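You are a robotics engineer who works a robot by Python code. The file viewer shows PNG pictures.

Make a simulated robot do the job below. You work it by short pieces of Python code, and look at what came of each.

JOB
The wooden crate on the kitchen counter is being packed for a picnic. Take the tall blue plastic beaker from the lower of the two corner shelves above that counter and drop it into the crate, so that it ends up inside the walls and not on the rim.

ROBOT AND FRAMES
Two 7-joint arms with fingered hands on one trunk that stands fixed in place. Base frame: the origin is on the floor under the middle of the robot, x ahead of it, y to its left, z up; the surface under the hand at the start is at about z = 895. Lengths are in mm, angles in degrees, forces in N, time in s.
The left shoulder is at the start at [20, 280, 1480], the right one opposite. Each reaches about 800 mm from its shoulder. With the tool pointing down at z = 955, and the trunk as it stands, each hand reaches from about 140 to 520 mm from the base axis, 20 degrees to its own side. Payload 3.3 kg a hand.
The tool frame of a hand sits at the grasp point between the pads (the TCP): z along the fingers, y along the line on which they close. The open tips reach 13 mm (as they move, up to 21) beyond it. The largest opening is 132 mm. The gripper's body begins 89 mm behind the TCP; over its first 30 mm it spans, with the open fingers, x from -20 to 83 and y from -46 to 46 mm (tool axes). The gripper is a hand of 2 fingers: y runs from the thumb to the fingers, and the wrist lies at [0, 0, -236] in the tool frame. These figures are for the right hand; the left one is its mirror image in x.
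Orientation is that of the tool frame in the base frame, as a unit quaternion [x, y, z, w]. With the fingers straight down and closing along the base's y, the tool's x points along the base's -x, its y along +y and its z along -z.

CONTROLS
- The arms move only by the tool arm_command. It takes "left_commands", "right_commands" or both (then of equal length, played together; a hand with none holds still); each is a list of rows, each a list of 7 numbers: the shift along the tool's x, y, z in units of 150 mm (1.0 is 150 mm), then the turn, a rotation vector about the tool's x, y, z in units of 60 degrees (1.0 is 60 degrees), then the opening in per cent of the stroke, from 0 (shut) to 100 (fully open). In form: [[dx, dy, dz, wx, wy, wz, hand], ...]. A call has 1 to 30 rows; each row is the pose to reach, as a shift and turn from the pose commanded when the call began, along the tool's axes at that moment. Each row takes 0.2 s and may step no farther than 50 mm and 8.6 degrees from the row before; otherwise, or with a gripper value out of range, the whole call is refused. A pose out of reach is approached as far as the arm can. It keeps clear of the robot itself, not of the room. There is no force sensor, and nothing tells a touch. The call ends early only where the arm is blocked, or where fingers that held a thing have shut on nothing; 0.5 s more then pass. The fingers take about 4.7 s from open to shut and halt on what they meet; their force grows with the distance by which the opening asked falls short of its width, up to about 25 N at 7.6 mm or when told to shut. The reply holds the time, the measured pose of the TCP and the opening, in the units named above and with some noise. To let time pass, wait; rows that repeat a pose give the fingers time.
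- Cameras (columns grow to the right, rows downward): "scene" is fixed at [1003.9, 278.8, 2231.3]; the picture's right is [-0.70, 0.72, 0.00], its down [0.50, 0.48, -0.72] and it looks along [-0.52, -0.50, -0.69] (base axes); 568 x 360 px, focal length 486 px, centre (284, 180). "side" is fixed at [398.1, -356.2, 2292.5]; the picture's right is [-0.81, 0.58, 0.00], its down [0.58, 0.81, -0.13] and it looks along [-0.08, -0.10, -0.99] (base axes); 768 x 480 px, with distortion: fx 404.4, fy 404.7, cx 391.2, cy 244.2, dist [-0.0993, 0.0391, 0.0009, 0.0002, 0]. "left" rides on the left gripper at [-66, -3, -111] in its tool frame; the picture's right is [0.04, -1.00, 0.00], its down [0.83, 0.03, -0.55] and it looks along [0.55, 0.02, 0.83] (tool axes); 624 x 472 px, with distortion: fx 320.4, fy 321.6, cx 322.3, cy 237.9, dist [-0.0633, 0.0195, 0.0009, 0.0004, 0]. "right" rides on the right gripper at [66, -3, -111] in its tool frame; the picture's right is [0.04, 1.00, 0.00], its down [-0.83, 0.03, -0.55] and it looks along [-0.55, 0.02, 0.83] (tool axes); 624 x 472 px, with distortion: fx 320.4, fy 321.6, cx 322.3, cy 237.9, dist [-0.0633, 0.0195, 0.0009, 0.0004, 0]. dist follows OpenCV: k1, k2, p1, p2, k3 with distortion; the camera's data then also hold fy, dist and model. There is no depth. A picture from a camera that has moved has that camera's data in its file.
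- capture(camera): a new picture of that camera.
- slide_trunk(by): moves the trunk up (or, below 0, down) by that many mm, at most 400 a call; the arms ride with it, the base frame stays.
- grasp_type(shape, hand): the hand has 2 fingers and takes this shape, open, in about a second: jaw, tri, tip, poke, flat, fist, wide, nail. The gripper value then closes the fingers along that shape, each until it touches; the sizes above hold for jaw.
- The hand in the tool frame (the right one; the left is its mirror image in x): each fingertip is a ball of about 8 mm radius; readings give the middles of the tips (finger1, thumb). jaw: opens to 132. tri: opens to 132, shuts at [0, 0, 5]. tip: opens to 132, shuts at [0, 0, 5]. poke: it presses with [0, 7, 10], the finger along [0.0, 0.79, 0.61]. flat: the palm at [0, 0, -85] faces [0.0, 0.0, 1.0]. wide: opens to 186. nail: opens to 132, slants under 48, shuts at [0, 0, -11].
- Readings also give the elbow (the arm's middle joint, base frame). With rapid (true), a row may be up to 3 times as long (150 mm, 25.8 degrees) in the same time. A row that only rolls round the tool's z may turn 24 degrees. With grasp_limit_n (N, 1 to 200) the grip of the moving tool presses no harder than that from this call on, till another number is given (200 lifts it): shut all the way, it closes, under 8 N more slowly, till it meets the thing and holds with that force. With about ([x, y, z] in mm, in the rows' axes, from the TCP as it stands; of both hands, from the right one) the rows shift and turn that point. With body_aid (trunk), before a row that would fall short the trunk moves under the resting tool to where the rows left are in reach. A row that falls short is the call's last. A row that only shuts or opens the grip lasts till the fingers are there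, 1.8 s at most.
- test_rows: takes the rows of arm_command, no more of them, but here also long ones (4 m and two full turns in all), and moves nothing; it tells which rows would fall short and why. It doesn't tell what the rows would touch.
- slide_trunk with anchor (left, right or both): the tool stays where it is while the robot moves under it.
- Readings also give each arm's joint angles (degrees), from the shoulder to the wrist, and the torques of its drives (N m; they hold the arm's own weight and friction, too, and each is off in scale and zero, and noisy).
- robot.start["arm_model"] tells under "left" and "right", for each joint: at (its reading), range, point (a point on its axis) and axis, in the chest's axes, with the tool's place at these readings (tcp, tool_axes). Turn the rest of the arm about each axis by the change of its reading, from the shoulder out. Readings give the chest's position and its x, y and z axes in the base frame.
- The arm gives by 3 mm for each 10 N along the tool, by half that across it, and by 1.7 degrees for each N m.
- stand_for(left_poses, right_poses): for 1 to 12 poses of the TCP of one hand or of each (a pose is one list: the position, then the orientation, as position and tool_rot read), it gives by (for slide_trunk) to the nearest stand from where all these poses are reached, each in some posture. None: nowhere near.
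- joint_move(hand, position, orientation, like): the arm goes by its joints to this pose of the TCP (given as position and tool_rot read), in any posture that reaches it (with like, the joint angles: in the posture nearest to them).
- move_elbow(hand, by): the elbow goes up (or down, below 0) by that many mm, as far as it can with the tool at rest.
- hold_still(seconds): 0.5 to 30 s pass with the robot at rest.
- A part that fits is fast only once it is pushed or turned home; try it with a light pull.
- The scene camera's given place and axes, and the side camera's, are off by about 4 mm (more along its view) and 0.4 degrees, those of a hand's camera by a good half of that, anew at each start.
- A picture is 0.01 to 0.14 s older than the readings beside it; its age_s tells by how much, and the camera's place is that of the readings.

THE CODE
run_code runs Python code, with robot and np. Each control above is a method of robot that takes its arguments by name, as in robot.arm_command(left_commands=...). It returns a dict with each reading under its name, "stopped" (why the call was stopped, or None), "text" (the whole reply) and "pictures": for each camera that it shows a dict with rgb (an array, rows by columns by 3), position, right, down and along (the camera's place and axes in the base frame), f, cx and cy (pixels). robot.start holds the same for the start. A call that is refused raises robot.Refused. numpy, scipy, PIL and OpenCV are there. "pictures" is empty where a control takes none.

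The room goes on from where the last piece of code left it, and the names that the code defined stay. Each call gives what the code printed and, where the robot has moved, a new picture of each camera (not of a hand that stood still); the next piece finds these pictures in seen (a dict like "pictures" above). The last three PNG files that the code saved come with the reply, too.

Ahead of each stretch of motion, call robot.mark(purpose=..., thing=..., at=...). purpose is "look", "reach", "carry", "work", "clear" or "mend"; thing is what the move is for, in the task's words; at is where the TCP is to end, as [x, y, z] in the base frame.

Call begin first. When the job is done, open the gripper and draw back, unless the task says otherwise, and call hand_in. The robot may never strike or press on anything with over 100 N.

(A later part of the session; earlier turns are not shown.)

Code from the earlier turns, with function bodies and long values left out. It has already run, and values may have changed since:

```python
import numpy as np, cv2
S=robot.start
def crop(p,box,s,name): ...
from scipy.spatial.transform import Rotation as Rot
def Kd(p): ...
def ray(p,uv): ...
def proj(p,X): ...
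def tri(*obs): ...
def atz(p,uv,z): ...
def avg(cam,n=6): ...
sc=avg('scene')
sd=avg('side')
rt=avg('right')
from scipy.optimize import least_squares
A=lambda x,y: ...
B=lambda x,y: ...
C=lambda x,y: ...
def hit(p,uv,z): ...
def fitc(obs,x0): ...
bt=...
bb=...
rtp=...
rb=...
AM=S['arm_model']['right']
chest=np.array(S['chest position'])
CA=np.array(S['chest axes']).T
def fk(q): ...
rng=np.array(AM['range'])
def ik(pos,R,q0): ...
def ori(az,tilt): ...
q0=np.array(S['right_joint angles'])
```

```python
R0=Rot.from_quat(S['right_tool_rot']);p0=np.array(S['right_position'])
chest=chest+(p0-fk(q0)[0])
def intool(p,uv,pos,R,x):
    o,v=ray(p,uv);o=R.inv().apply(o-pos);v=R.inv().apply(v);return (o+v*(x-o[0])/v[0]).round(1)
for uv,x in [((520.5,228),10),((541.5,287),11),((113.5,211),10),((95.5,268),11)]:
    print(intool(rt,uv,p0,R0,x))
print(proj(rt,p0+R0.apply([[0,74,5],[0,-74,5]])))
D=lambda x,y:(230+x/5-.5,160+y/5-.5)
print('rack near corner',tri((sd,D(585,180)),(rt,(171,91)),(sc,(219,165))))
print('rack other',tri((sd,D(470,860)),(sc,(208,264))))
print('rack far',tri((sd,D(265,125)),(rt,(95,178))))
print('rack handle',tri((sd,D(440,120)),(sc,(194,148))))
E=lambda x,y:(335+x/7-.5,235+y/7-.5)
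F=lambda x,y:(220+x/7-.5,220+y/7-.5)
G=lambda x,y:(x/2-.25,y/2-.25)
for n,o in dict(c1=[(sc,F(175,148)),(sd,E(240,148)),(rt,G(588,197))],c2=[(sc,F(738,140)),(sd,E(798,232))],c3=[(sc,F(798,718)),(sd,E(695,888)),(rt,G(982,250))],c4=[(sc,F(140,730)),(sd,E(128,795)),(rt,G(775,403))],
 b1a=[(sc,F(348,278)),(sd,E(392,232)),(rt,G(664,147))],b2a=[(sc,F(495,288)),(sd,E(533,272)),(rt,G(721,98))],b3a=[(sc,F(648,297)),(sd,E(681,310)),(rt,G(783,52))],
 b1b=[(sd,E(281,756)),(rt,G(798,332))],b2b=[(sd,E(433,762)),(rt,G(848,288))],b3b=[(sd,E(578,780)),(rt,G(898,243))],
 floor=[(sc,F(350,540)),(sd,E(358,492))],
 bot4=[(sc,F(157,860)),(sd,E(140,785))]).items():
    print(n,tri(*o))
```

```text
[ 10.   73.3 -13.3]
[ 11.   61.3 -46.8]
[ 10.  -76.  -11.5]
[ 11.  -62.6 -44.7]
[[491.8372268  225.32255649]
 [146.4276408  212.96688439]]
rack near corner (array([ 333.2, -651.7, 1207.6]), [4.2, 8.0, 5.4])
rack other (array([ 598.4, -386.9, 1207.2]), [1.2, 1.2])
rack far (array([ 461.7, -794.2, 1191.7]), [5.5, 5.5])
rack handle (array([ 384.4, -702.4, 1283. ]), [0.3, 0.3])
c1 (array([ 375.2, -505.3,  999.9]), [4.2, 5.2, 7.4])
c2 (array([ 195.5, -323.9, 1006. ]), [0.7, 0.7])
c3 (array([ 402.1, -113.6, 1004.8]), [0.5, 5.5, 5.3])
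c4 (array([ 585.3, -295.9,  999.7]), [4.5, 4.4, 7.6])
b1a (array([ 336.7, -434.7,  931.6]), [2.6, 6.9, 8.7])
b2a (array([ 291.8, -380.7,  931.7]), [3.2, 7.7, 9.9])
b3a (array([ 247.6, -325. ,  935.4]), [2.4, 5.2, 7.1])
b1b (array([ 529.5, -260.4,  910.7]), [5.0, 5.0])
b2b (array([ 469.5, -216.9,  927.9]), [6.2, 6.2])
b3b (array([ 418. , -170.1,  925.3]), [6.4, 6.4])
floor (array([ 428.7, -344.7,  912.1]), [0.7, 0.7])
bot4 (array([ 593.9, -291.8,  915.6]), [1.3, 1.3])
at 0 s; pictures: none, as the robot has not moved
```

```python
from scipy.spatial.transform import Slerp
cmd_p=p0.copy();cmd_R=R0
def rows_from(poses,base=None):
    bp,bR=base if base else (cmd_p,cmd_R)
    return [list(bR.inv().apply(p-bp)/150)+list(np.degrees((bR.inv()*R).as_rotvec())/60)+[float(g)] for p,R,g in poses]
def ease(n,a=0.25):
    t=(np.arange(n*20)+.5)/(n*20);v=np.minimum(1,np.minimum(t,1-t)/a);s=np.cumsum(v);return (s/s[-1])[19::20]
def line(p1,R1,g0,g1,n,a=.25,start=None):
    sp,sR=start if start else (cmd_p,cmd_R)
    sl=Slerp([0,1],Rot.concatenate([sR,R1]))
    return [(sp+(np.array(p1)-sp)*s,sl(min(s,1)),g0+(g1-g0)*s) for s in ease(n,a)]
def go(poses,**kw):
    global cmd_p,cmd_R,last
    r=robot.arm_command(right_commands=rows_from(poses),**kw);last=r
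    if r['stopped']:
        cmd_p=np.array(r['right_position']);cmd_R=Rot.from_quat(r['right_tool_rot'])
    else: cmd_p,cmd_R=poses[-1][0],poses[-1][1]
    print({k:v for k,v in r.items() if k.startswith('right') or k in('stopped','clock','chest position')})
    print('aim',poses[-1][0].round(1),'rot err',np.degrees((Rot.from_quat(r['right_tool_rot'])*poses[-1][1].inv()).as_rotvec()).round(2))
    return r
Rg=ori(261,0);bc=np.array([417.,-807,1498])
pre=bc-Rg.apply([0,0,90])
poses=line(pre,Rg,100,58,20)
q=q0
for p,R,g in poses[::2]+poses[-1:]:
    q,e=ik(p,R,q);pts=fk(q)[2];print(p.round(),q.round(),round(e,1),'elbow',pts[3].round(),'wrist',pts[5].round())
print(robot.test_rows(right_commands=rows_from(poses+line(bc,Rg,58,58,5,start=(pre,Rg))))['text'])
```

```text
[ 323. -453. 1535.] [168.   6. 140.  79.  48.  87.  98.] 0.0 elbow [ 104. -334. 1754.] wrist [ 326. -452. 1771.]
[ 329. -467. 1533.] [164.   7. 140.  74.  49.  91.  95.] 0.0 elbow [ 125. -335. 1747.] wrist [ 347. -452. 1768.]
[ 341. -496. 1529.] [155.   7. 138.  64.  51.  96.  89.] 0.0 elbow [ 164. -337. 1728.] wrist [ 387. -449. 1756.]
[ 355. -531. 1524.] [144.   7. 133.  53.  54.  99.  82.] 0.0 elbow [ 207. -338. 1699.] wrist [ 428. -444. 1731.]
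[ 370. -567. 1519.] [134.   7. 125.  43.  61.  99.  77.] 0.0 elbow [ 241. -341. 1665.] wrist [ 460. -440. 1697.]
[ 384. -603. 1514.] [124.   9. 115.  32.  70.  96.  76.] 0.0 elbow [ 265. -352. 1628.] wrist [ 480. -438. 1654.]
[ 399. -638. 1509.] [116.  14. 107.  17.  81.  94.  78.] 0.0 elbow [ 276. -380. 1590.] wrist [ 489. -443. 1607.]
[ 413. -674. 1504.] [108.  20.  94.   2.  84.  87.  76.] 2.5 elbow [ 275. -409. 1559.] wrist [ 489. -456. 1558.]
[ 425. -702. 1500.] [101.  17.  50.   2.  84.  47.  77.] 8.5 elbow [ 288. -388. 1549.] wrist [ 486. -476. 1520.]
[ 430. -716. 1498.] [94. 16. 14.  2. 84. 14. 83.] 11.2 elbow [ 299. -370. 1525.] wrist [ 482. -488. 1501.]
[ 431. -718. 1498.] [92. 16.  3.  2. 84.  4. 85.] 11.5 elbow [ 302. -366. 1517.] wrist [ 482. -489. 1499.]
every row is in reach
right fingertips at the last pose, as now bent (base frame): [[341.0, -799.0, 1501.0], [487.0, -823.0, 1501.0]]
at 0 s; pictures: scene, side
```

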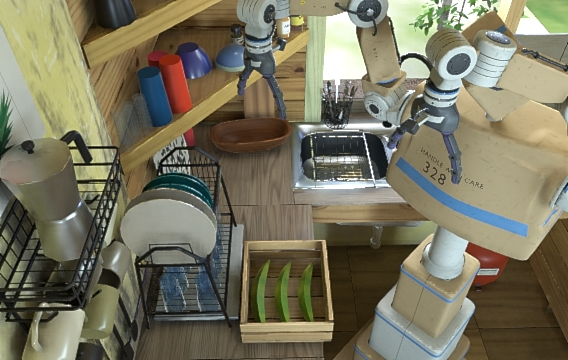

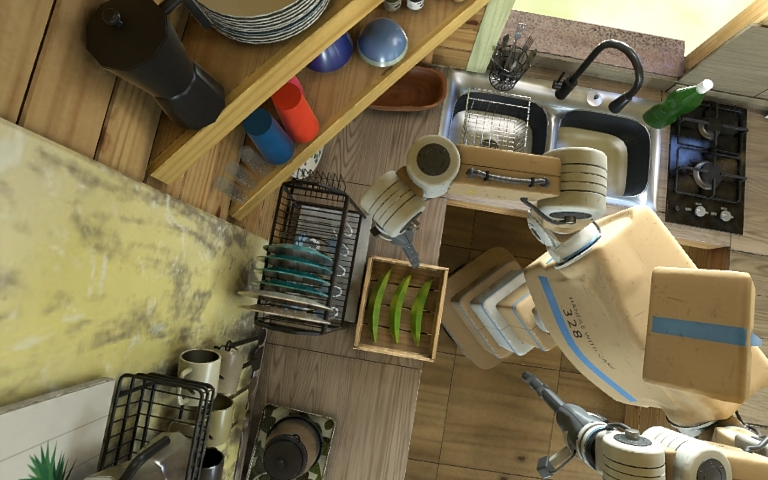

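```python
qg,e=ik(bc,Rg,np.array([86,9,70,53,24,33,18.]));qp,e2=ik(pre,Rg,qg);print(qg.round(),e,qp.round(),e2)
for s in np.linspace(0,1,9):
    p,R,pts=fk(q0+(qp-q0)*s);print(p.round(),R.apply([0,0,1]).round(2),pts[3].round(),pts[5].round())
for (p,R,g),s in list(zip(poses,ease(20)))[::2]:
    q,e=ik(p,R,q0+(qp-q0)*s);print(q.round(),round(e,1))
```

```text
[86.  9. 70. 54. 25. 33. 18.] 8.085931422534184e-05 [84. -7. 67. 69. 28. 35. 17.] 0.0011658538490798636
[ 322. -452. 1535.] [ 0. -0. -1.] [ 101. -332. 1755.] [ 322. -451. 1772.]
[ 334. -499. 1493.] [-0.08 -0.08 -0.99] [ 148. -327. 1739.] [ 351. -479. 1728.]
[ 333. -550. 1460.] [-0.16 -0.21 -0.97] [ 192. -321. 1714.] [ 371. -502. 1688.]
[ 327. -602. 1441.] [-0.25 -0.36 -0.9 ] [ 231. -315. 1682.] [ 386. -518. 1653.]
[ 320. -651. 1437.] [-0.33 -0.52 -0.78] [ 263. -308. 1644.] [ 399. -527. 1623.]
[ 323. -690. 1449.] [-0.38 -0.68 -0.62] [ 289. -300. 1602.] [ 413. -529. 1595.]
[ 340. -717. 1469.] [-0.38 -0.83 -0.42] [ 306. -292. 1555.] [ 430. -522. 1567.]
[ 377. -727. 1489.] [-0.31 -0.93 -0.2 ] [ 315. -283. 1506.] [ 449. -507. 1536.]
[ 431. -718. 1498.] [-0.16 -0.99 -0.  ] [ 316. -273. 1456.] [ 468. -485. 1498.]
[168.   6. 140.  79.  48.  87.  97.] 0.0
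[164.   6. 140.  75.  46.  90.  92.] 0.0
[155.   5. 137.  67.  42.  94.  80.] 0.0
[144.   2. 129.  59.  39.  94.  65.] 0.0
[134.  -2. 118.  54.  38.  90.  52.] 0.0
[123.  -5. 105.  54.  39.  81.  42.] 0.0
[111.  -8.  91.  57.  38.  68.  33.] 0.0
[99. -9. 78. 62. 35. 53. 24.] 0.0
[89. -8. 71. 67. 31. 41. 19.] 0.0
[84. -7. 68. 69. 28. 36. 17.] 0.0
at 0 s; pictures: none, as the robot has not moved
```

```python
poses=[(p+4*s*(1-s)*np.array([-30,-30,-35.]),R,g) for (p,R,g),s in zip(line(pre,Rg,100,58,20),ease(20))]
t=robot.test_rows(right_commands=rows_from(poses))['text'];print(t)
if t.startswith('every row'):
    robot.mark(purpose='reach',thing='tall blue plastic beaker',at=[417,-807,1498])
    r=go(poses)
```

```text
every row is in reach
right fingertips at the last pose, as now bent (base frame): [[355.0, -711.0, 1500.0], [501.0, -734.0, 1501.0]]
{'stopped': None, 'clock': 5.2, 'right_position': [428.9, -715.7, 1500.7], 'right_tool_rot': [-0.46, 0.537, -0.461, -0.537], 'right_finger_gap': 76.0, 'right_shape': 'jaw', 'right_fingertips': [[0.2, 45.7, 4.6], [-0.1, -47.7, 4.1]], 'right_joint angles': [77.2, -1.6, 47.4, 65.7, 50.5, 26.8, 32.1], 'right_joint torques': [14.53, 1.33, -3.53, 3.6, -1.37, 0.71, 0.03], 'right_elbow': [309.9, -290.6, 1435.6], "right joints allow a turn about the tool's z of": [220.0, -230.0], 'chest position': [4.2, -2.4, 1479.8]}
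aim [ 431.1 -718.1 1498. ] rot err [-0.06 -0.05  0.23]
at 5 s; pictures: scene, right, side
```

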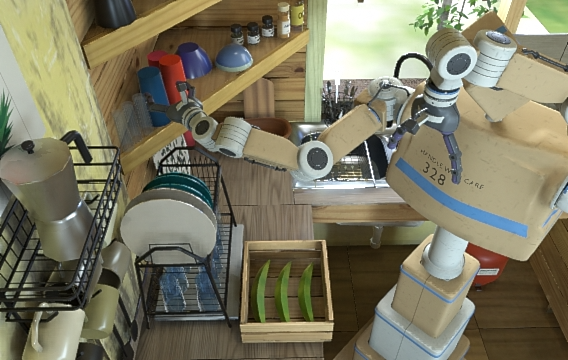

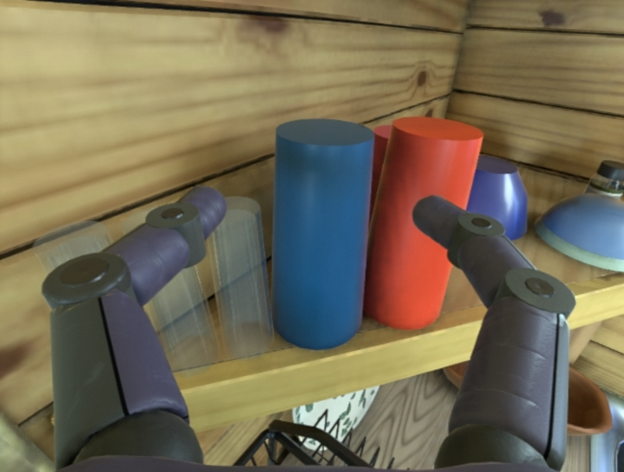

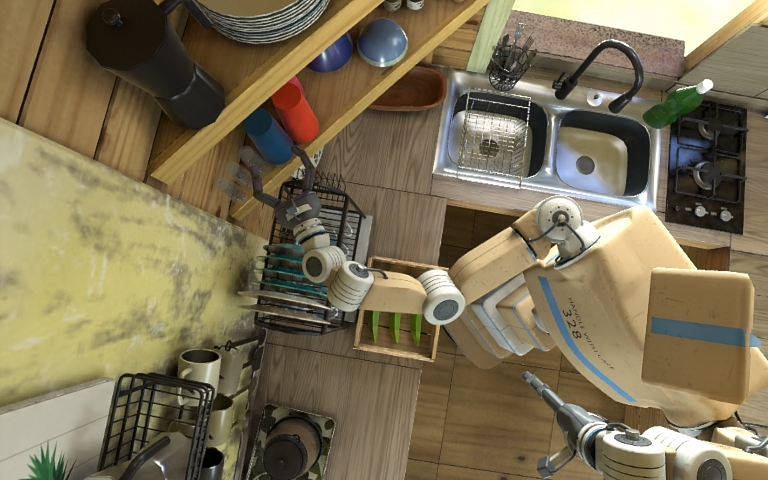

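```python
rs=[robot.capture(camera='right') for _ in range(6)]
print([x.get('right_position') for x in rs]);print([x['pictures']['right']['position'] for x in rs])
r2=dict(rs[-1]['pictures']['right']);r2['rgb']=np.mean([x['pictures']['right']['rgb'] for x in rs],0).round().astype(np.uint8)
for k in('position','right','down','along'): r2[k]=np.mean([x['pictures']['right'][k] for x in rs],0)
sd2=avg('side');sc2=avg('scene')
crop(r2,(170,100,510,370),4,'a.png')
crop(sd2,(205,70,335,230),8,'b.png')
crop(sc2,(105,40,215,180),9,'c.png')
```

```text
[None, None, None, None, None, None]
[array([ 447.4, -605.7, 1567.6]), array([ 447.4, -605.7, 1567.6]), array([ 447.4, -605.7, 1567.6]), array([ 447.4, -605.7, 1567.6]), array([ 447.4, -605.7, 1567.6]), array([ 447.4, -605.7, 1567.6])]
at 5 s; pictures: a.png, b.png, c.png
```

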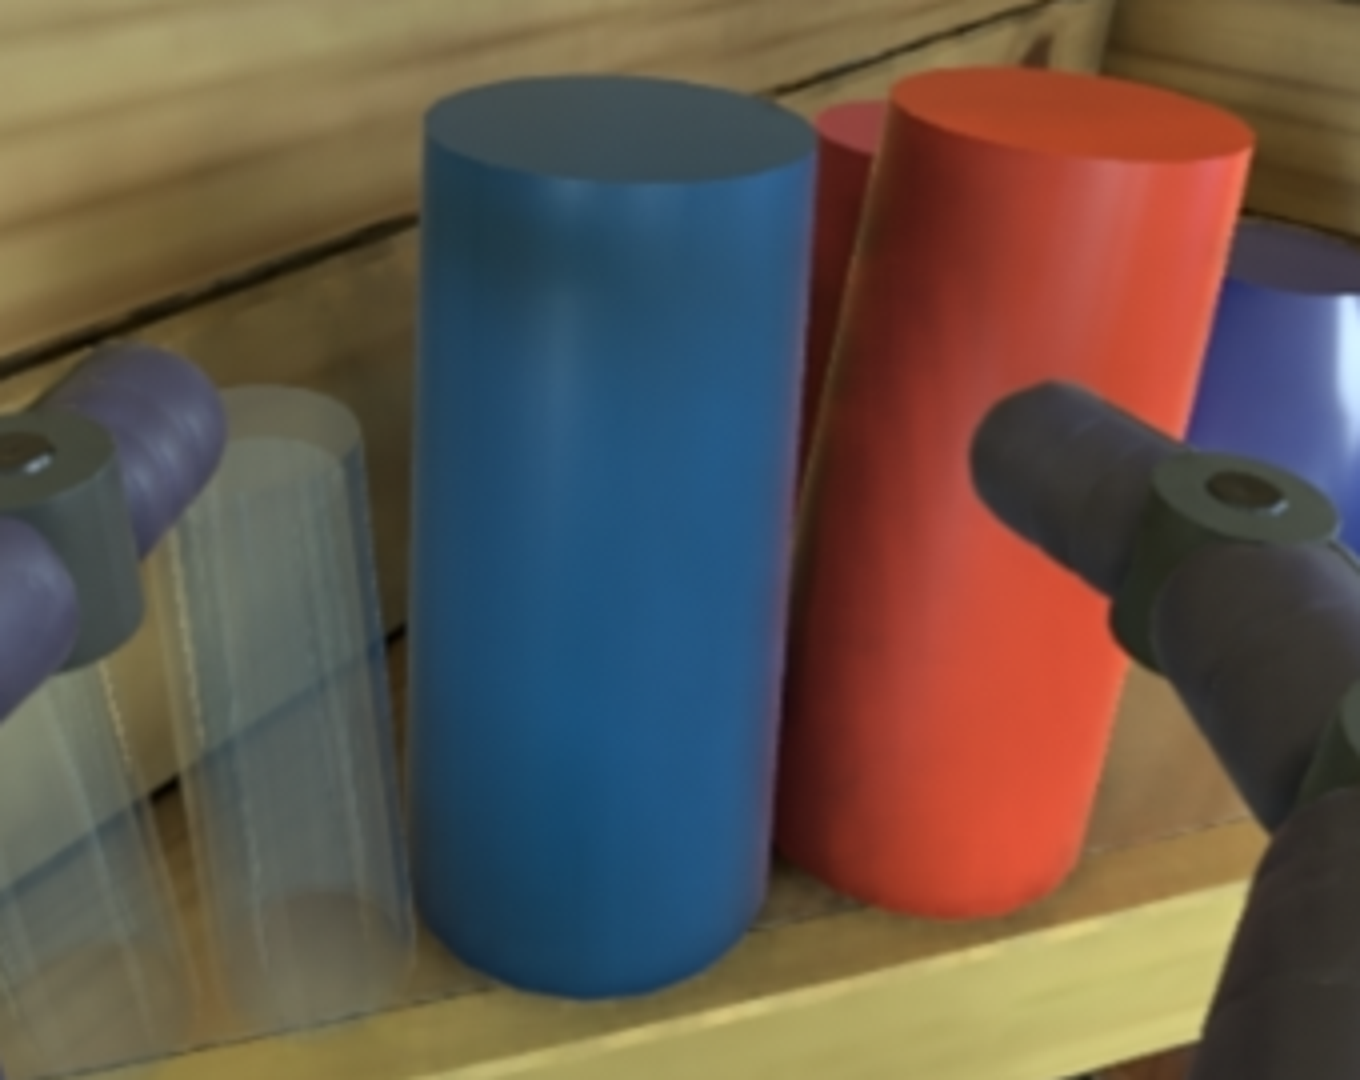

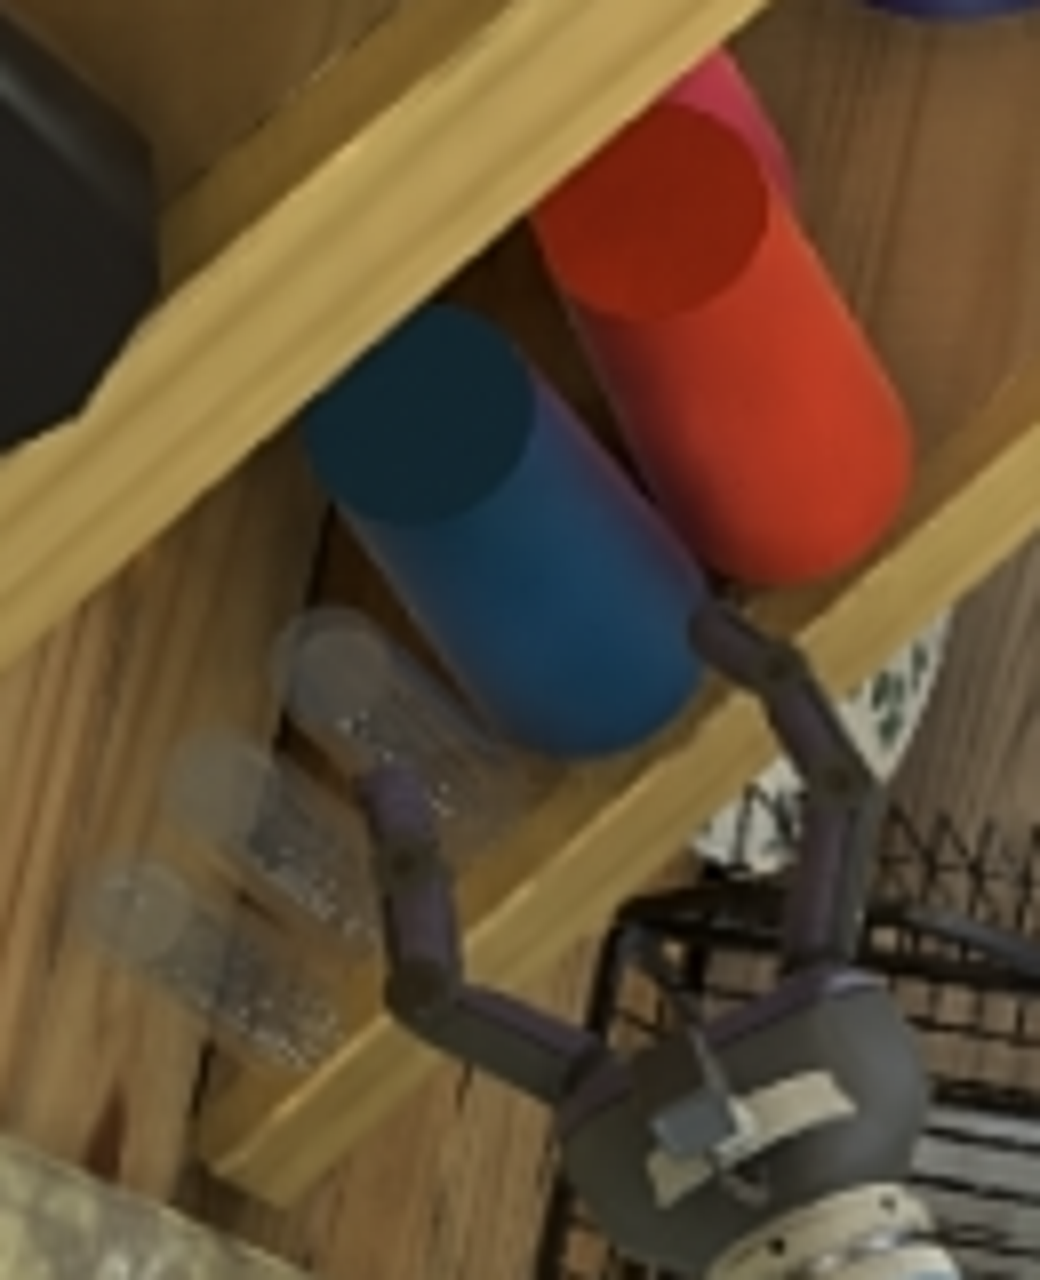

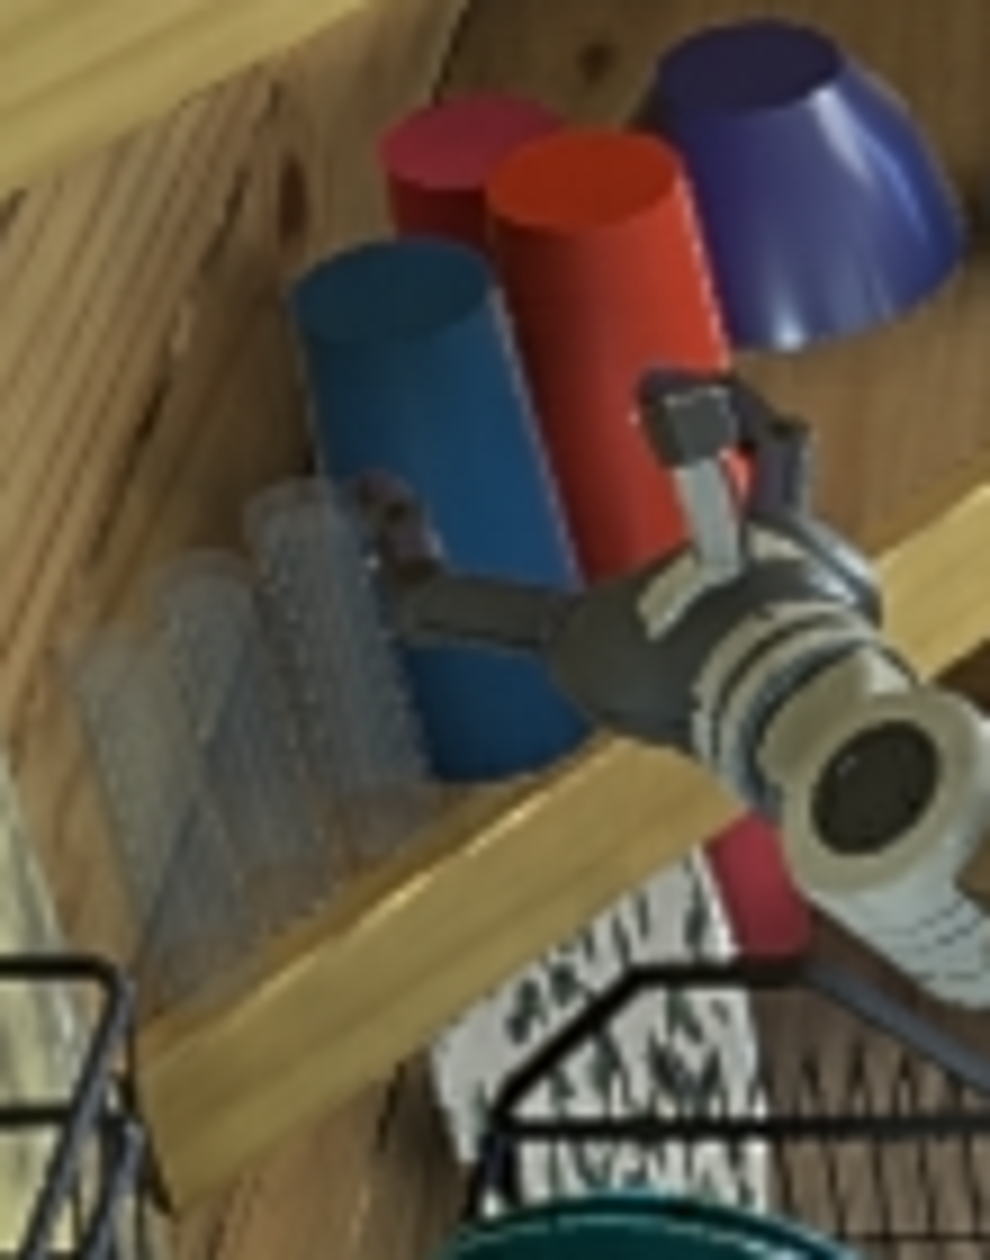

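```python
H=lambda x,y:(170+(x+.5)/4-.5,100+(y+.5)/4-.5)
p1=np.array(r['right_position']);R1=Rot.from_quat(r['right_tool_rot'])
print('cam in tool',R1.inv().apply(r2['position']-p1))
tips=p1+R1.apply(r['right_fingertips'])
print('tips hand',proj(r2,tips),H(1045,455),H(150,420))
print('tips side',proj(sd,tips),B(718,630),B(388,797))
print('tips scene',proj(sc,tips),A(665,392),A(375,495))
d=[((481,222.5),B(778,662),10),((539,287),B(838,778),11),((173,213),B(402,861),10),((82,270),B(420,990),11)]
for uv,us,x in d:
    T=intool(r2,uv,p1,R1,x);print(T,proj(sd,p1+R1.apply(T))-us)
bt_h=[H(*u) for u in [(425,122),(470,90),(590,75),(720,85),(790,106),(817,137),(770,170),(660,183),(540,174),(455,152)]]
rt_h=[H(*u) for u in [(890,97),(930,72),(1010,66),(1130,78),(1220,105),(1255,137),(1220,156),(1150,162),(1030,150),(930,124)]]
bb_h=[H(*u) for u in [(420,915),(480,970),(590,998),(690,972),(760,912)]]
rb_h=[H(*u) for u in [(790,858),(860,902),(960,920),(1030,903),(1075,865)]]
def fitz(p,uvs,z):
    X=np.array([hit(p,u,z)[:2] for u in uvs]);r_=least_squares(lambda q:np.linalg.norm(X-q[:2],axis=1)-q[2],[*(X.mean(0)-[0,10]),33]);return r_.x.round(1),np.std(r_.fun).round(2)
for z in (1512,1515,1518,1521):
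    print(z,'hand',fitz(r2,bt_h,z),fitz(r2,rt_h,z));print('   side',fitz(sd,[u for p,u in bt if p is sd],z),fitz(sd,[u for p,u in rtp if p is sd],z));print('   scene',fitz(sc,[u for p,u in bt if p is sc],z),fitz(sc,[u for p,u in rtp if p is sc],z))
for z in (1340,1346,1352): print(z,fitz(r2,bb_h,z),fitz(r2,rb_h,z),fitz(sd,[u for p,u in bb if p is sd],z))
print('g1',tri((r2,H(268,418)),(sd,B(335,665))))
```

```text
cam in tool [  67.00094789   -1.58197069 -111.47300279]
tips hand [[427.6911049  221.38635221]
 [205.35149114 214.57496494]] (430.875, 213.375) (207.125, 204.625)
tips side [[296.1163333  149.77150579]
 [255.36950905 170.13011779]] (294.3125, 148.3125) (253.0625, 169.1875)
tips scene [[181.788045    84.68163778]
 [150.44100144  96.5630549 ]] (178.44444444444446, 83.11111111111111) (146.22222222222223, 94.55555555555556)
[ 10.   59.  -11.6] [[ 2.39031919 -0.39948237]]
[ 11.   60.2 -47.5] [[ 2.73866605 -0.24043559]]
[ 10.  -52.5 -12.9] [[ 0.11423645 -0.35631192]]
[ 11.  -64.1 -46.7] [[-0.81574861  0.4056264 ]]
1512 hand (array([ 411.2, -812.7,   31.9]), np.float64(0.49)) (array([ 327.9, -823.9,   32.4]), np.float64(0.98))
   side (array([ 415.2, -809.2,   30.6]), np.float64(0.31)) (array([ 335.5, -821. ,   31. ]), np.float64(0.19))
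   scene (array([ 417. , -817.1,   30.5]), np.float64(0.3)) (array([ 335.8, -830. ,   30.7]), np.float64(0.26))
1515 hand (array([ 413.2, -801.5,   30.1]), np.float64(0.47)) (array([ 334.3, -812.1,   30.7]), np.float64(0.93))
   side (array([ 415.2, -807.4,   30.4]), np.float64(0.31)) (array([ 335.7, -819.2,   30.9]), np.float64(0.19))
   scene (array([ 419.5, -812.5,   30.3]), np.float64(0.3)) (array([ 338.6, -825.4,   30.5]), np.float64(0.26))
1518 hand (array([ 415.1, -790.4,   28.4]), np.float64(0.44)) (array([ 340.8, -800.3,   28.9]), np.float64(0.88))
   side (array([ 415.1, -805.7,   30.3]), np.float64(0.31)) (array([ 335.9, -817.4,   30.7]), np.float64(0.19))
   scene (array([ 421.9, -808. ,   30.2]), np.float64(0.3)) (array([ 341.4, -820.8,   30.4]), np.float64(0.26))
1521 hand (array([ 417.1, -779.2,   26.7]), np.float64(0.41)) (array([ 347.2, -788.6,   27.2]), np.float64(0.83))
   side (array([ 415. , -804. ,   30.2]), np.float64(0.31)) (array([ 336.2, -815.6,   30.6]), np.float64(0.19))
   scene (array([ 424.4, -803.4,   30.1]), np.float64(0.3)) (array([ 344.2, -816.2,   30.3]), np.float64(0.26))
1340 (array([ 410.9, -820.5,   44.3]), np.float64(0.34)) (array([ 325.2, -829.4,   42.9]), np.float64(0.16)) (array([ 415.4, -813.2,   38.9]), np.float64(0.32))
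1346 (array([ 411.9, -814.9,   43.2]), np.float64(0.33)) (array([ 328.4, -823.5,   41.8]), np.float64(0.15)) (array([ 415.2, -810.4,   38.7]), np.float64(0.31))
1352 (array([ 412.8, -809.2,   42. ]), np.float64(0.32)) (array([ 331.6, -817.6,   40.6]), np.float64(0.15)) (array([ 415.1, -807.5,   38.4]), np.float64(0.31))
g1 (array([ 470.9, -783.2, 1475.9]), [1.9, 1.9])
at 5 s; pictures: none, as the robot has not moved
```

```python
cmd_p,cmd_R=p1.copy(),R1
Rg=ori(258.5,0);bc=np.array([413.6,-803,1498.5]);pg=bc-Rg.apply([0,0,4.5])
poses=line(pg,Rg,58,53,9,a=.4)
poses=[(p,R,53) for p,R,g in poses]
t=robot.test_rows(right_commands=rows_from(poses))['text'];print(t)
if t.startswith('every row'):
    robot.mark(purpose='reach',thing='tall blue plastic beaker',at=list(pg.round()))
    r=go(poses)
    crop(r['pictures']['side'] if 'side' in r['pictures'] else avg('side'),(205,70,335,230),8,'b.png')
```

```text
every row is in reach
right fingertips at the last pose, as now bent (base frame): [[368.0, -796.0, 1498.0], [459.0, -813.0, 1499.0]]
{'stopped': None, 'clock': 7.3, 'right_position': [414.9, -799.6, 1497.4], 'right_tool_rot': [0.446, -0.547, 0.449, 0.548], 'right_finger_gap': 68.8, 'right_shape': 'jaw', 'right_fingertips': [[0.0, 41.7, 4.4], [-0.3, -42.5, 4.8]], 'right_joint angles': [83.9, 12.9, 54.7, 45.8, 44.8, 33.0, 35.6], 'right_joint torques': [13.96, 0.72, -3.45, 3.81, -1.28, 0.53, 0.04], 'right_elbow': [299.1, -370.0, 1466.8], "right joints allow a turn about the tool's z of": [240.0, -230.0], 'chest position': [4.0, -3.9, 1477.8]}
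aim [ 414.5 -798.6 1498.5] rot err [-0.24 -0.09  0.02]
at 7 s; pictures: scene, right, side, b.png
```

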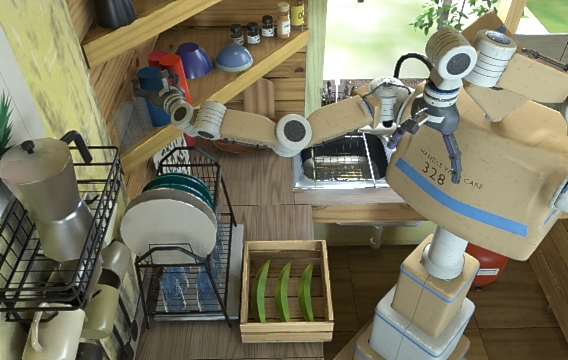

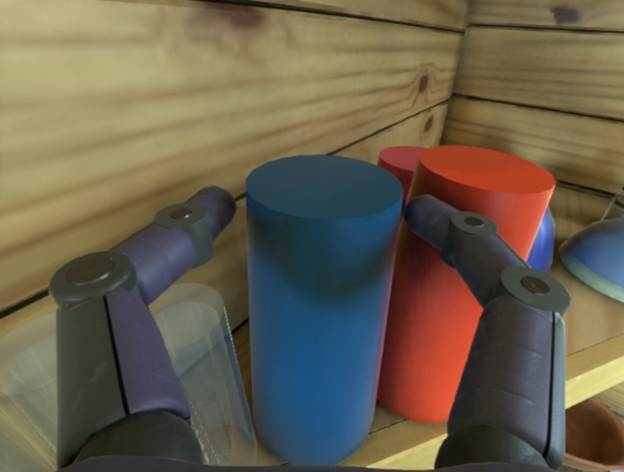

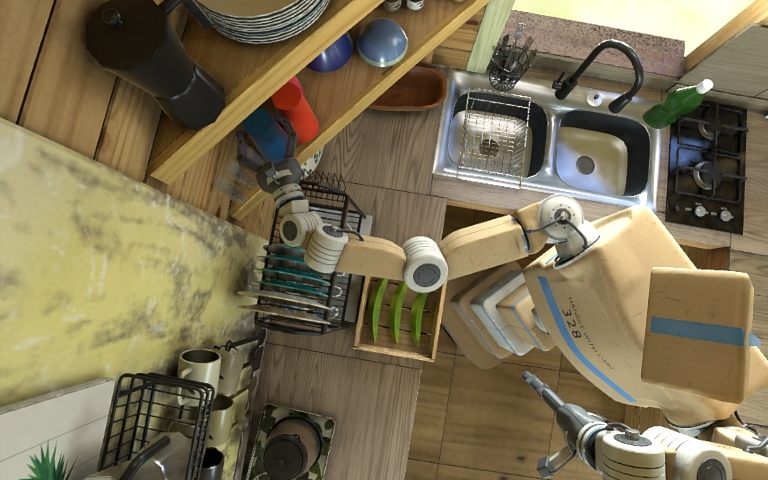

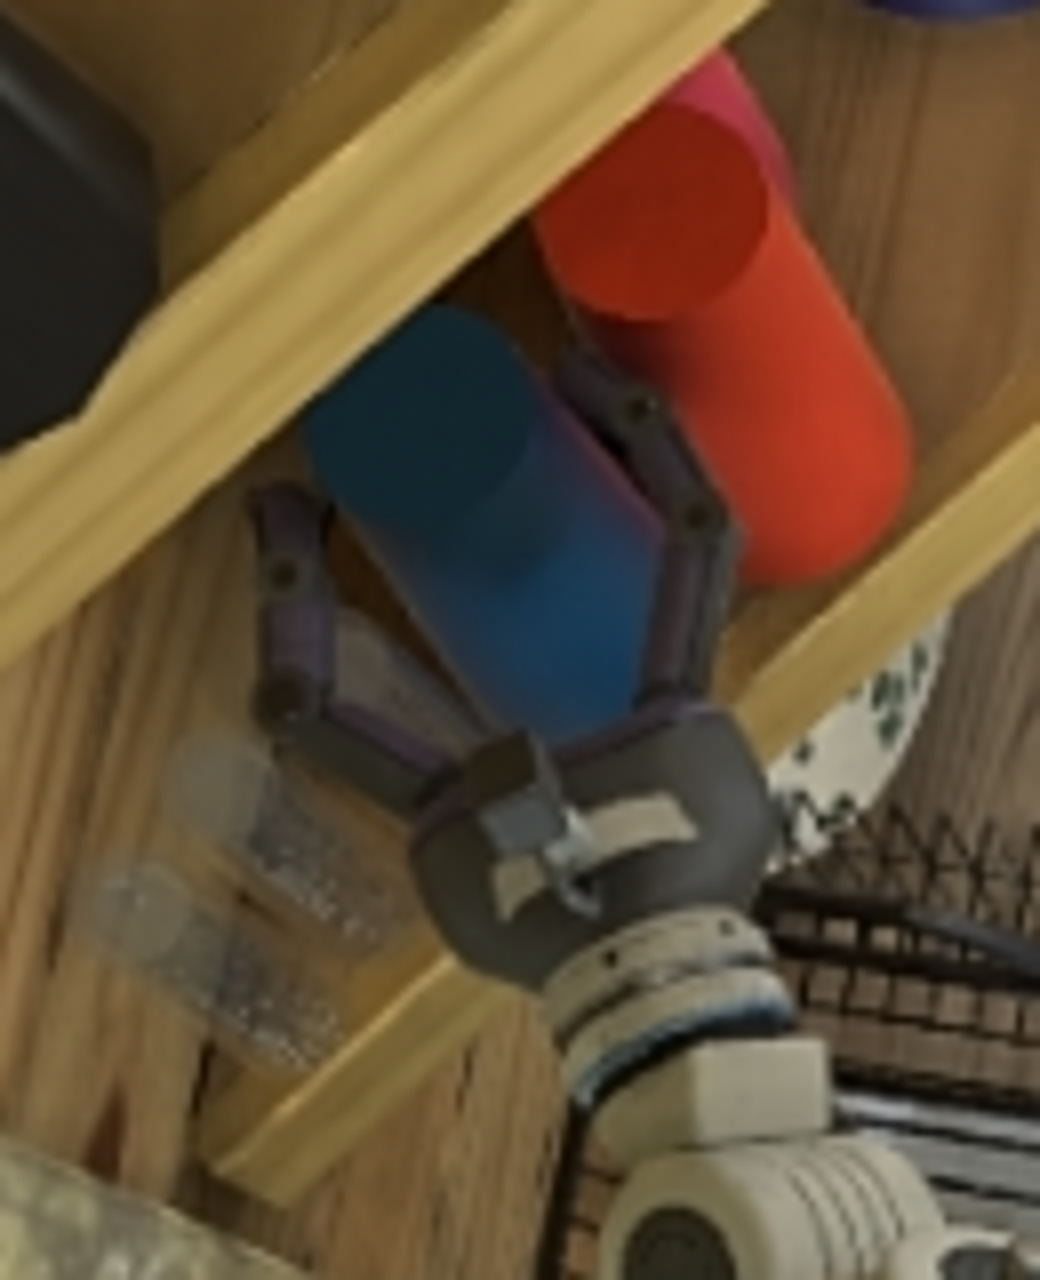

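```python
r3=avg('right');crop(r3,(150,130,560,300),4,'a.png')
p2=np.array(r['right_position']);R2=Rot.from_quat(r['right_tool_rot'])
uv=[(246.5,183),(262,165),(290,157),(320,155),(360,160),(390,172),(403.5,192),(392,208),(360,217),(325,219),(285,214),(256,201)]
for z in (1512,1514,1516):
    c,e=fitz(r3,uv,z);print(z,c,e,R2.inv().apply(np.r_[c[:2],z]-p2).round(1))
```

```text
1512 [ 411.8 -809.4   31.7] 0.24 [14.6  1.1 10.3]
1514 [ 412.9 -804.8   30.5] 0.23 [16.6  0.9  5.6]
1516 [ 413.9 -800.3   29.3] 0.22 [18.6  0.8  1. ]
at 7 s; pictures: a.png
```

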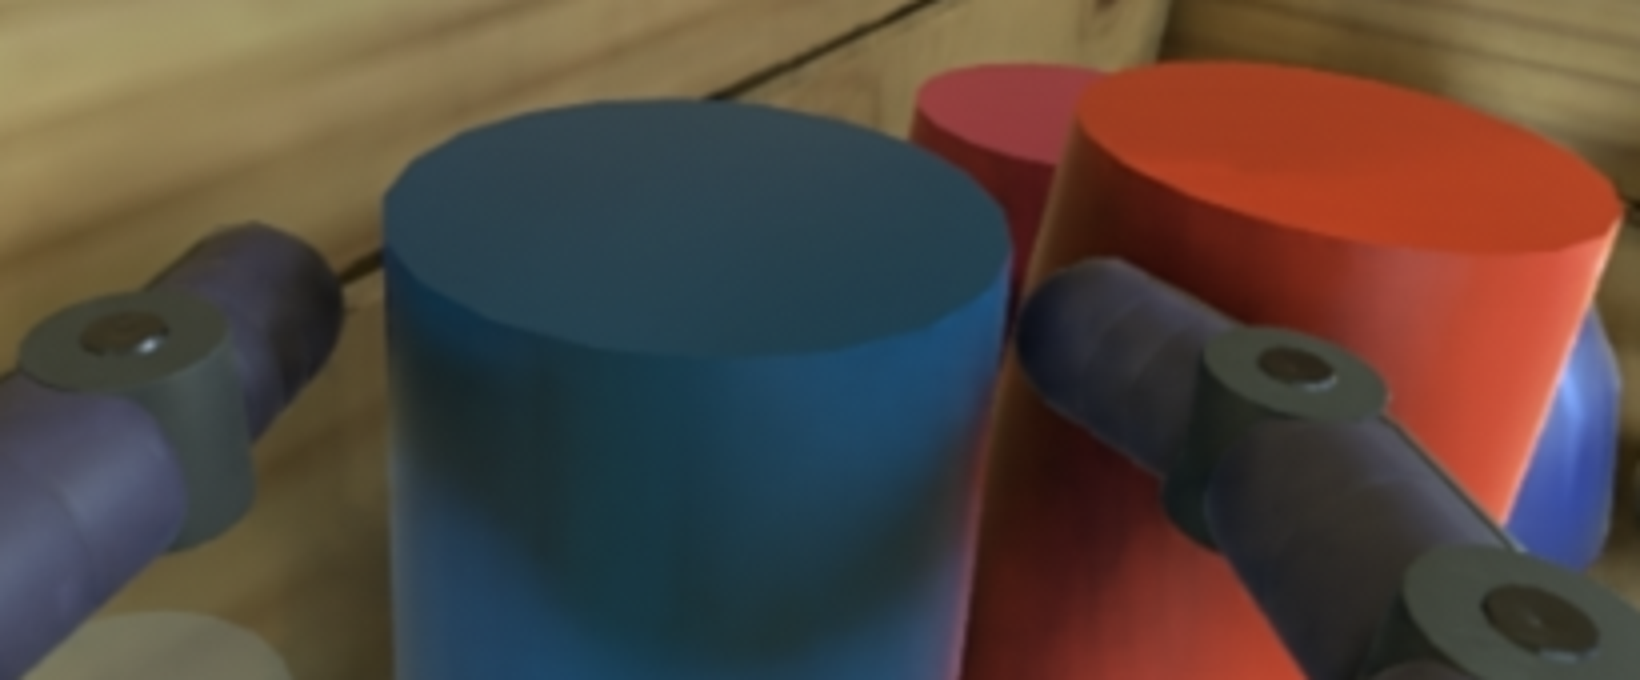

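```python
r=go([(cmd_p,cmd_R,0)],grasp_limit_n=18);print(r['text'])
```

```text
{'stopped': None, 'clock': 8.6, 'right_position': [414.5, -800.6, 1498.1], 'right_tool_rot': [0.444, -0.549, 0.446, 0.551], 'right_finger_gap': 53.5, 'right_shape': 'jaw', 'right_fingertips': [[0.5, 35.0, 4.8], [-0.1, -34.6, 3.9]], 'right_joint angles': [84.7, 13.4, 55.3, 44.2, 44.8, 34.4, 35.7], 'right_joint torques': [13.85, 0.86, -3.27, 3.43, -1.22, 0.78, 0.01], 'right_elbow': [296.6, -370.4, 1470.8], "right joints allow a turn about the tool's z of": [240.0, -230.0], 'chest position': [4.0, -3.8, 1477.8]}
aim [ 414.5 -798.6 1498.5] rot err [-0.23  0.02 -0.55]
clock: 8.6
left_position: [283.3, -26.0, 1580.9]
left_tool_rot: [0.0, 1.0, 0.001, -0.001]
left_finger_gap: 131.8
left_shape: jaw
left_fingertips: [[-0.4, 74.0, 4.6], [0.1, -75.0, 5.2]]
left_joint angles: [166.2, -19.3, -133.4, 54.4, -12.6, 102.3, -52.8]
left_joint torques: [8.52, 6.54, -0.7, -5.58, -0.05, 0.09, 0.01]
left_elbow: [102.2, 163.9, 1735.7]
right_position: [414.5, -800.6, 1498.1]
right_tool_rot: [0.444, -0.549, 0.446, 0.551]
right_finger_gap: 53.5
right_shape: jaw
right_fingertips: [[0.5, 35.0, 4.8], [-0.1, -34.6, 3.9]]
right_joint angles: [84.7, 13.4, 55.3, 44.2, 44.8, 34.4, 35.7]
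right_joint torques: [13.85, 0.86, -3.27, 3.43, -1.22, 0.78, 0.01]
right_elbow: [296.6, -370.4, 1470.8]
right joints allow a turn about the tool's z of: [240.0, -230.0]
trunk travel left (down, up): [-761.0, 0.0]
chest position: [4.0, -3.8, 1477.8]
chest axes: [[1.0, 0.0, -0.0029], [0.0, 1.0, 0.0024], [0.0029, -0.0024, 1.0]]
at 9 s; pictures: scene, right, side
```

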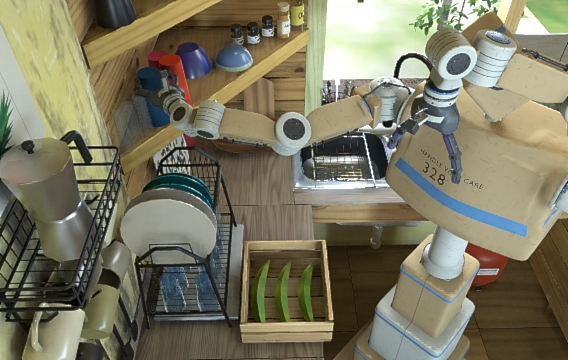

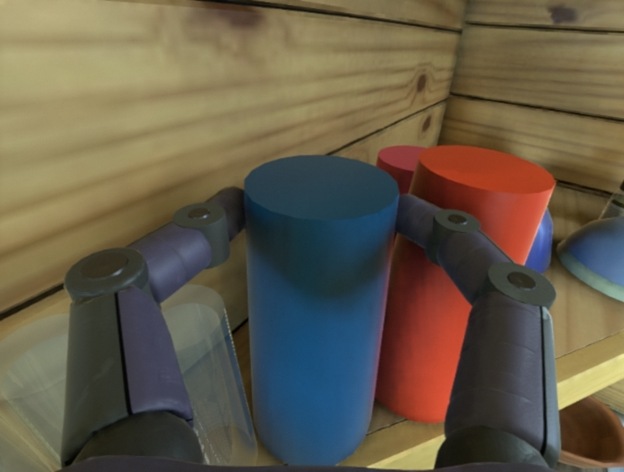

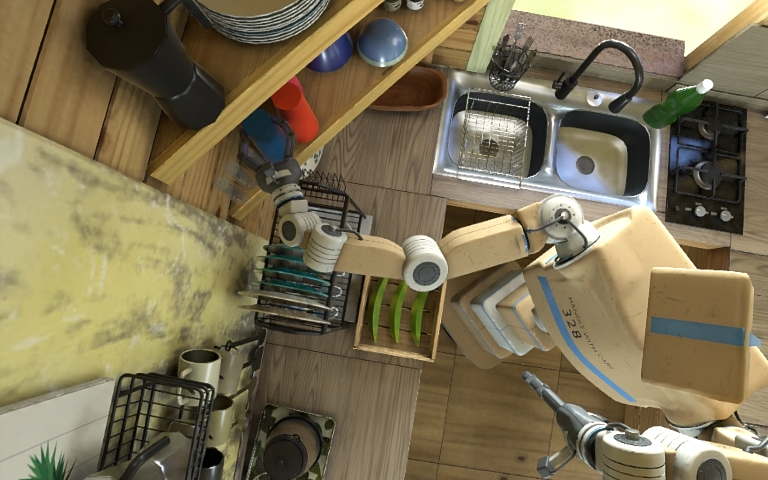

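```python
r4=avg('right');crop(r4,(150,130,560,300),4,'a.png');crop(avg('side'),(205,70,335,230),8,'b.png')
```

```text
at 9 s; pictures: a.png, b.png
```

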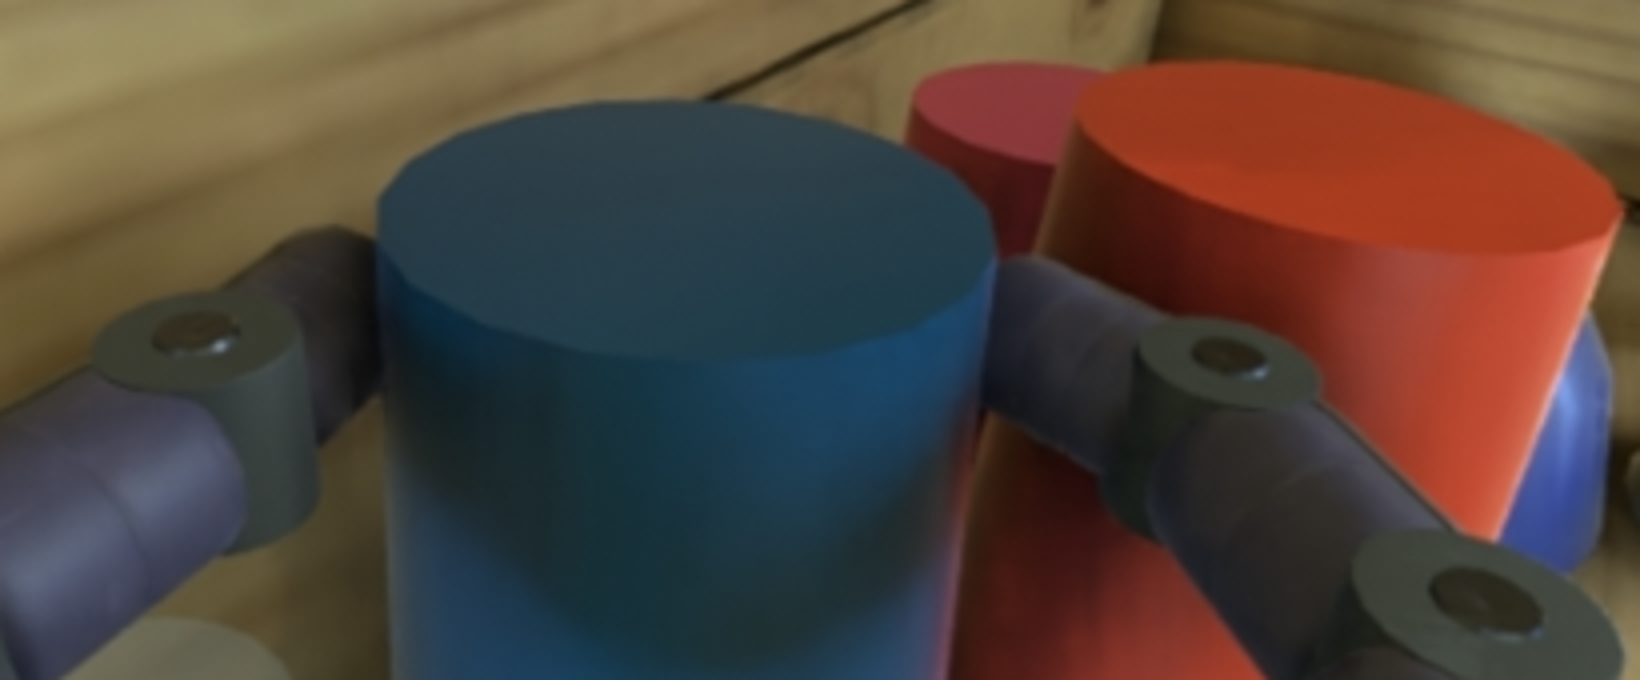

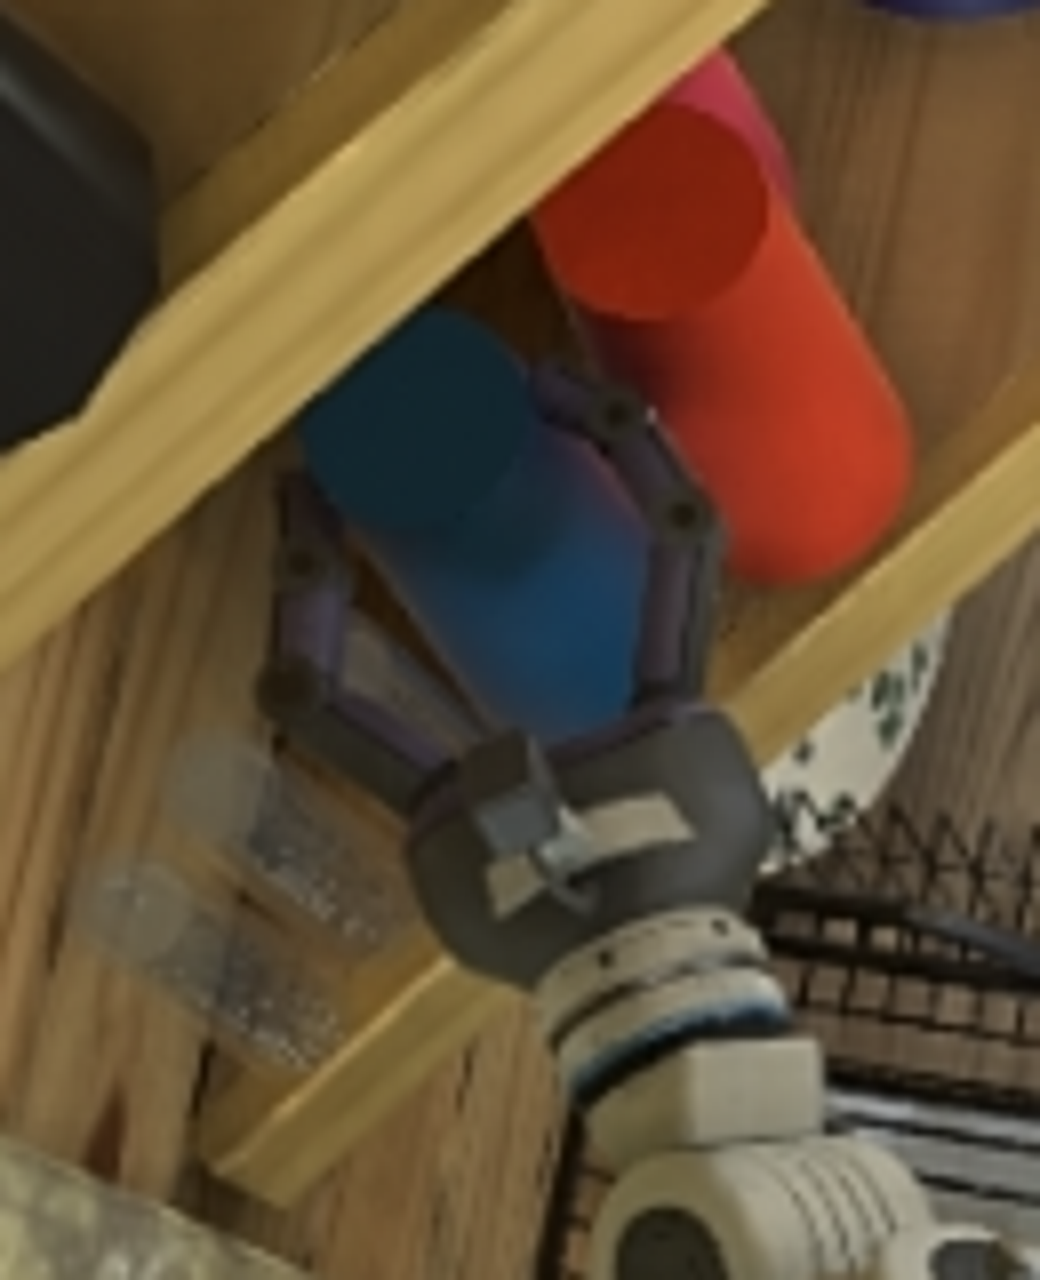

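```python
d=np.array([np.cos(np.radians(104.5)),np.sin(np.radians(104.5)),0])
pts=[(0,2),(0,7),(0,14),(1,21),(4,27),(11,30),(21,31),(33,31),(47,31),(63,31),(80,31),(96,31),(108,31),(113,31)]
poses=[(cmd_p+d*a+[0,0,h],cmd_R,0) for a,h in pts]
t=robot.test_rows(right_commands=rows_from(poses))['text'];print(t)
if t.startswith('every row'):
    robot.mark(purpose='carry',thing='tall blue plastic beaker',at=list(poses[-1][0].round()))
    r=go(poses)
```

```text
every row is in reach
right fingertips at the last pose, as now bent (base frame): [[351.0, -688.0, 1529.0], [420.0, -701.0, 1529.0]]
{'stopped': None, 'clock': 11.8, 'right_position': [386.8, -690.0, 1529.0], 'right_tool_rot': [0.446, -0.548, 0.446, 0.549], 'right_finger_gap': 53.1, 'right_shape': 'jaw', 'right_fingertips': [[0.5, 35.0, 4.8], [-0.1, -34.6, 3.9]], 'right_joint angles': [75.3, -6.0, 41.8, 79.7, 54.3, 23.7, 24.2], 'right_joint torques': [14.05, 1.23, -3.79, 2.93, -1.44, 0.68, 0.04], 'right_elbow': [307.6, -265.5, 1426.9], "right joints allow a turn about the tool's z of": [210.0, -210.0], 'chest position': [4.4, -2.7, 1478.4]}
aim [ 386.2 -689.2 1529.5] rot err [-0.05  0.06 -0.27]
at 12 s; pictures: scene, right, side
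```

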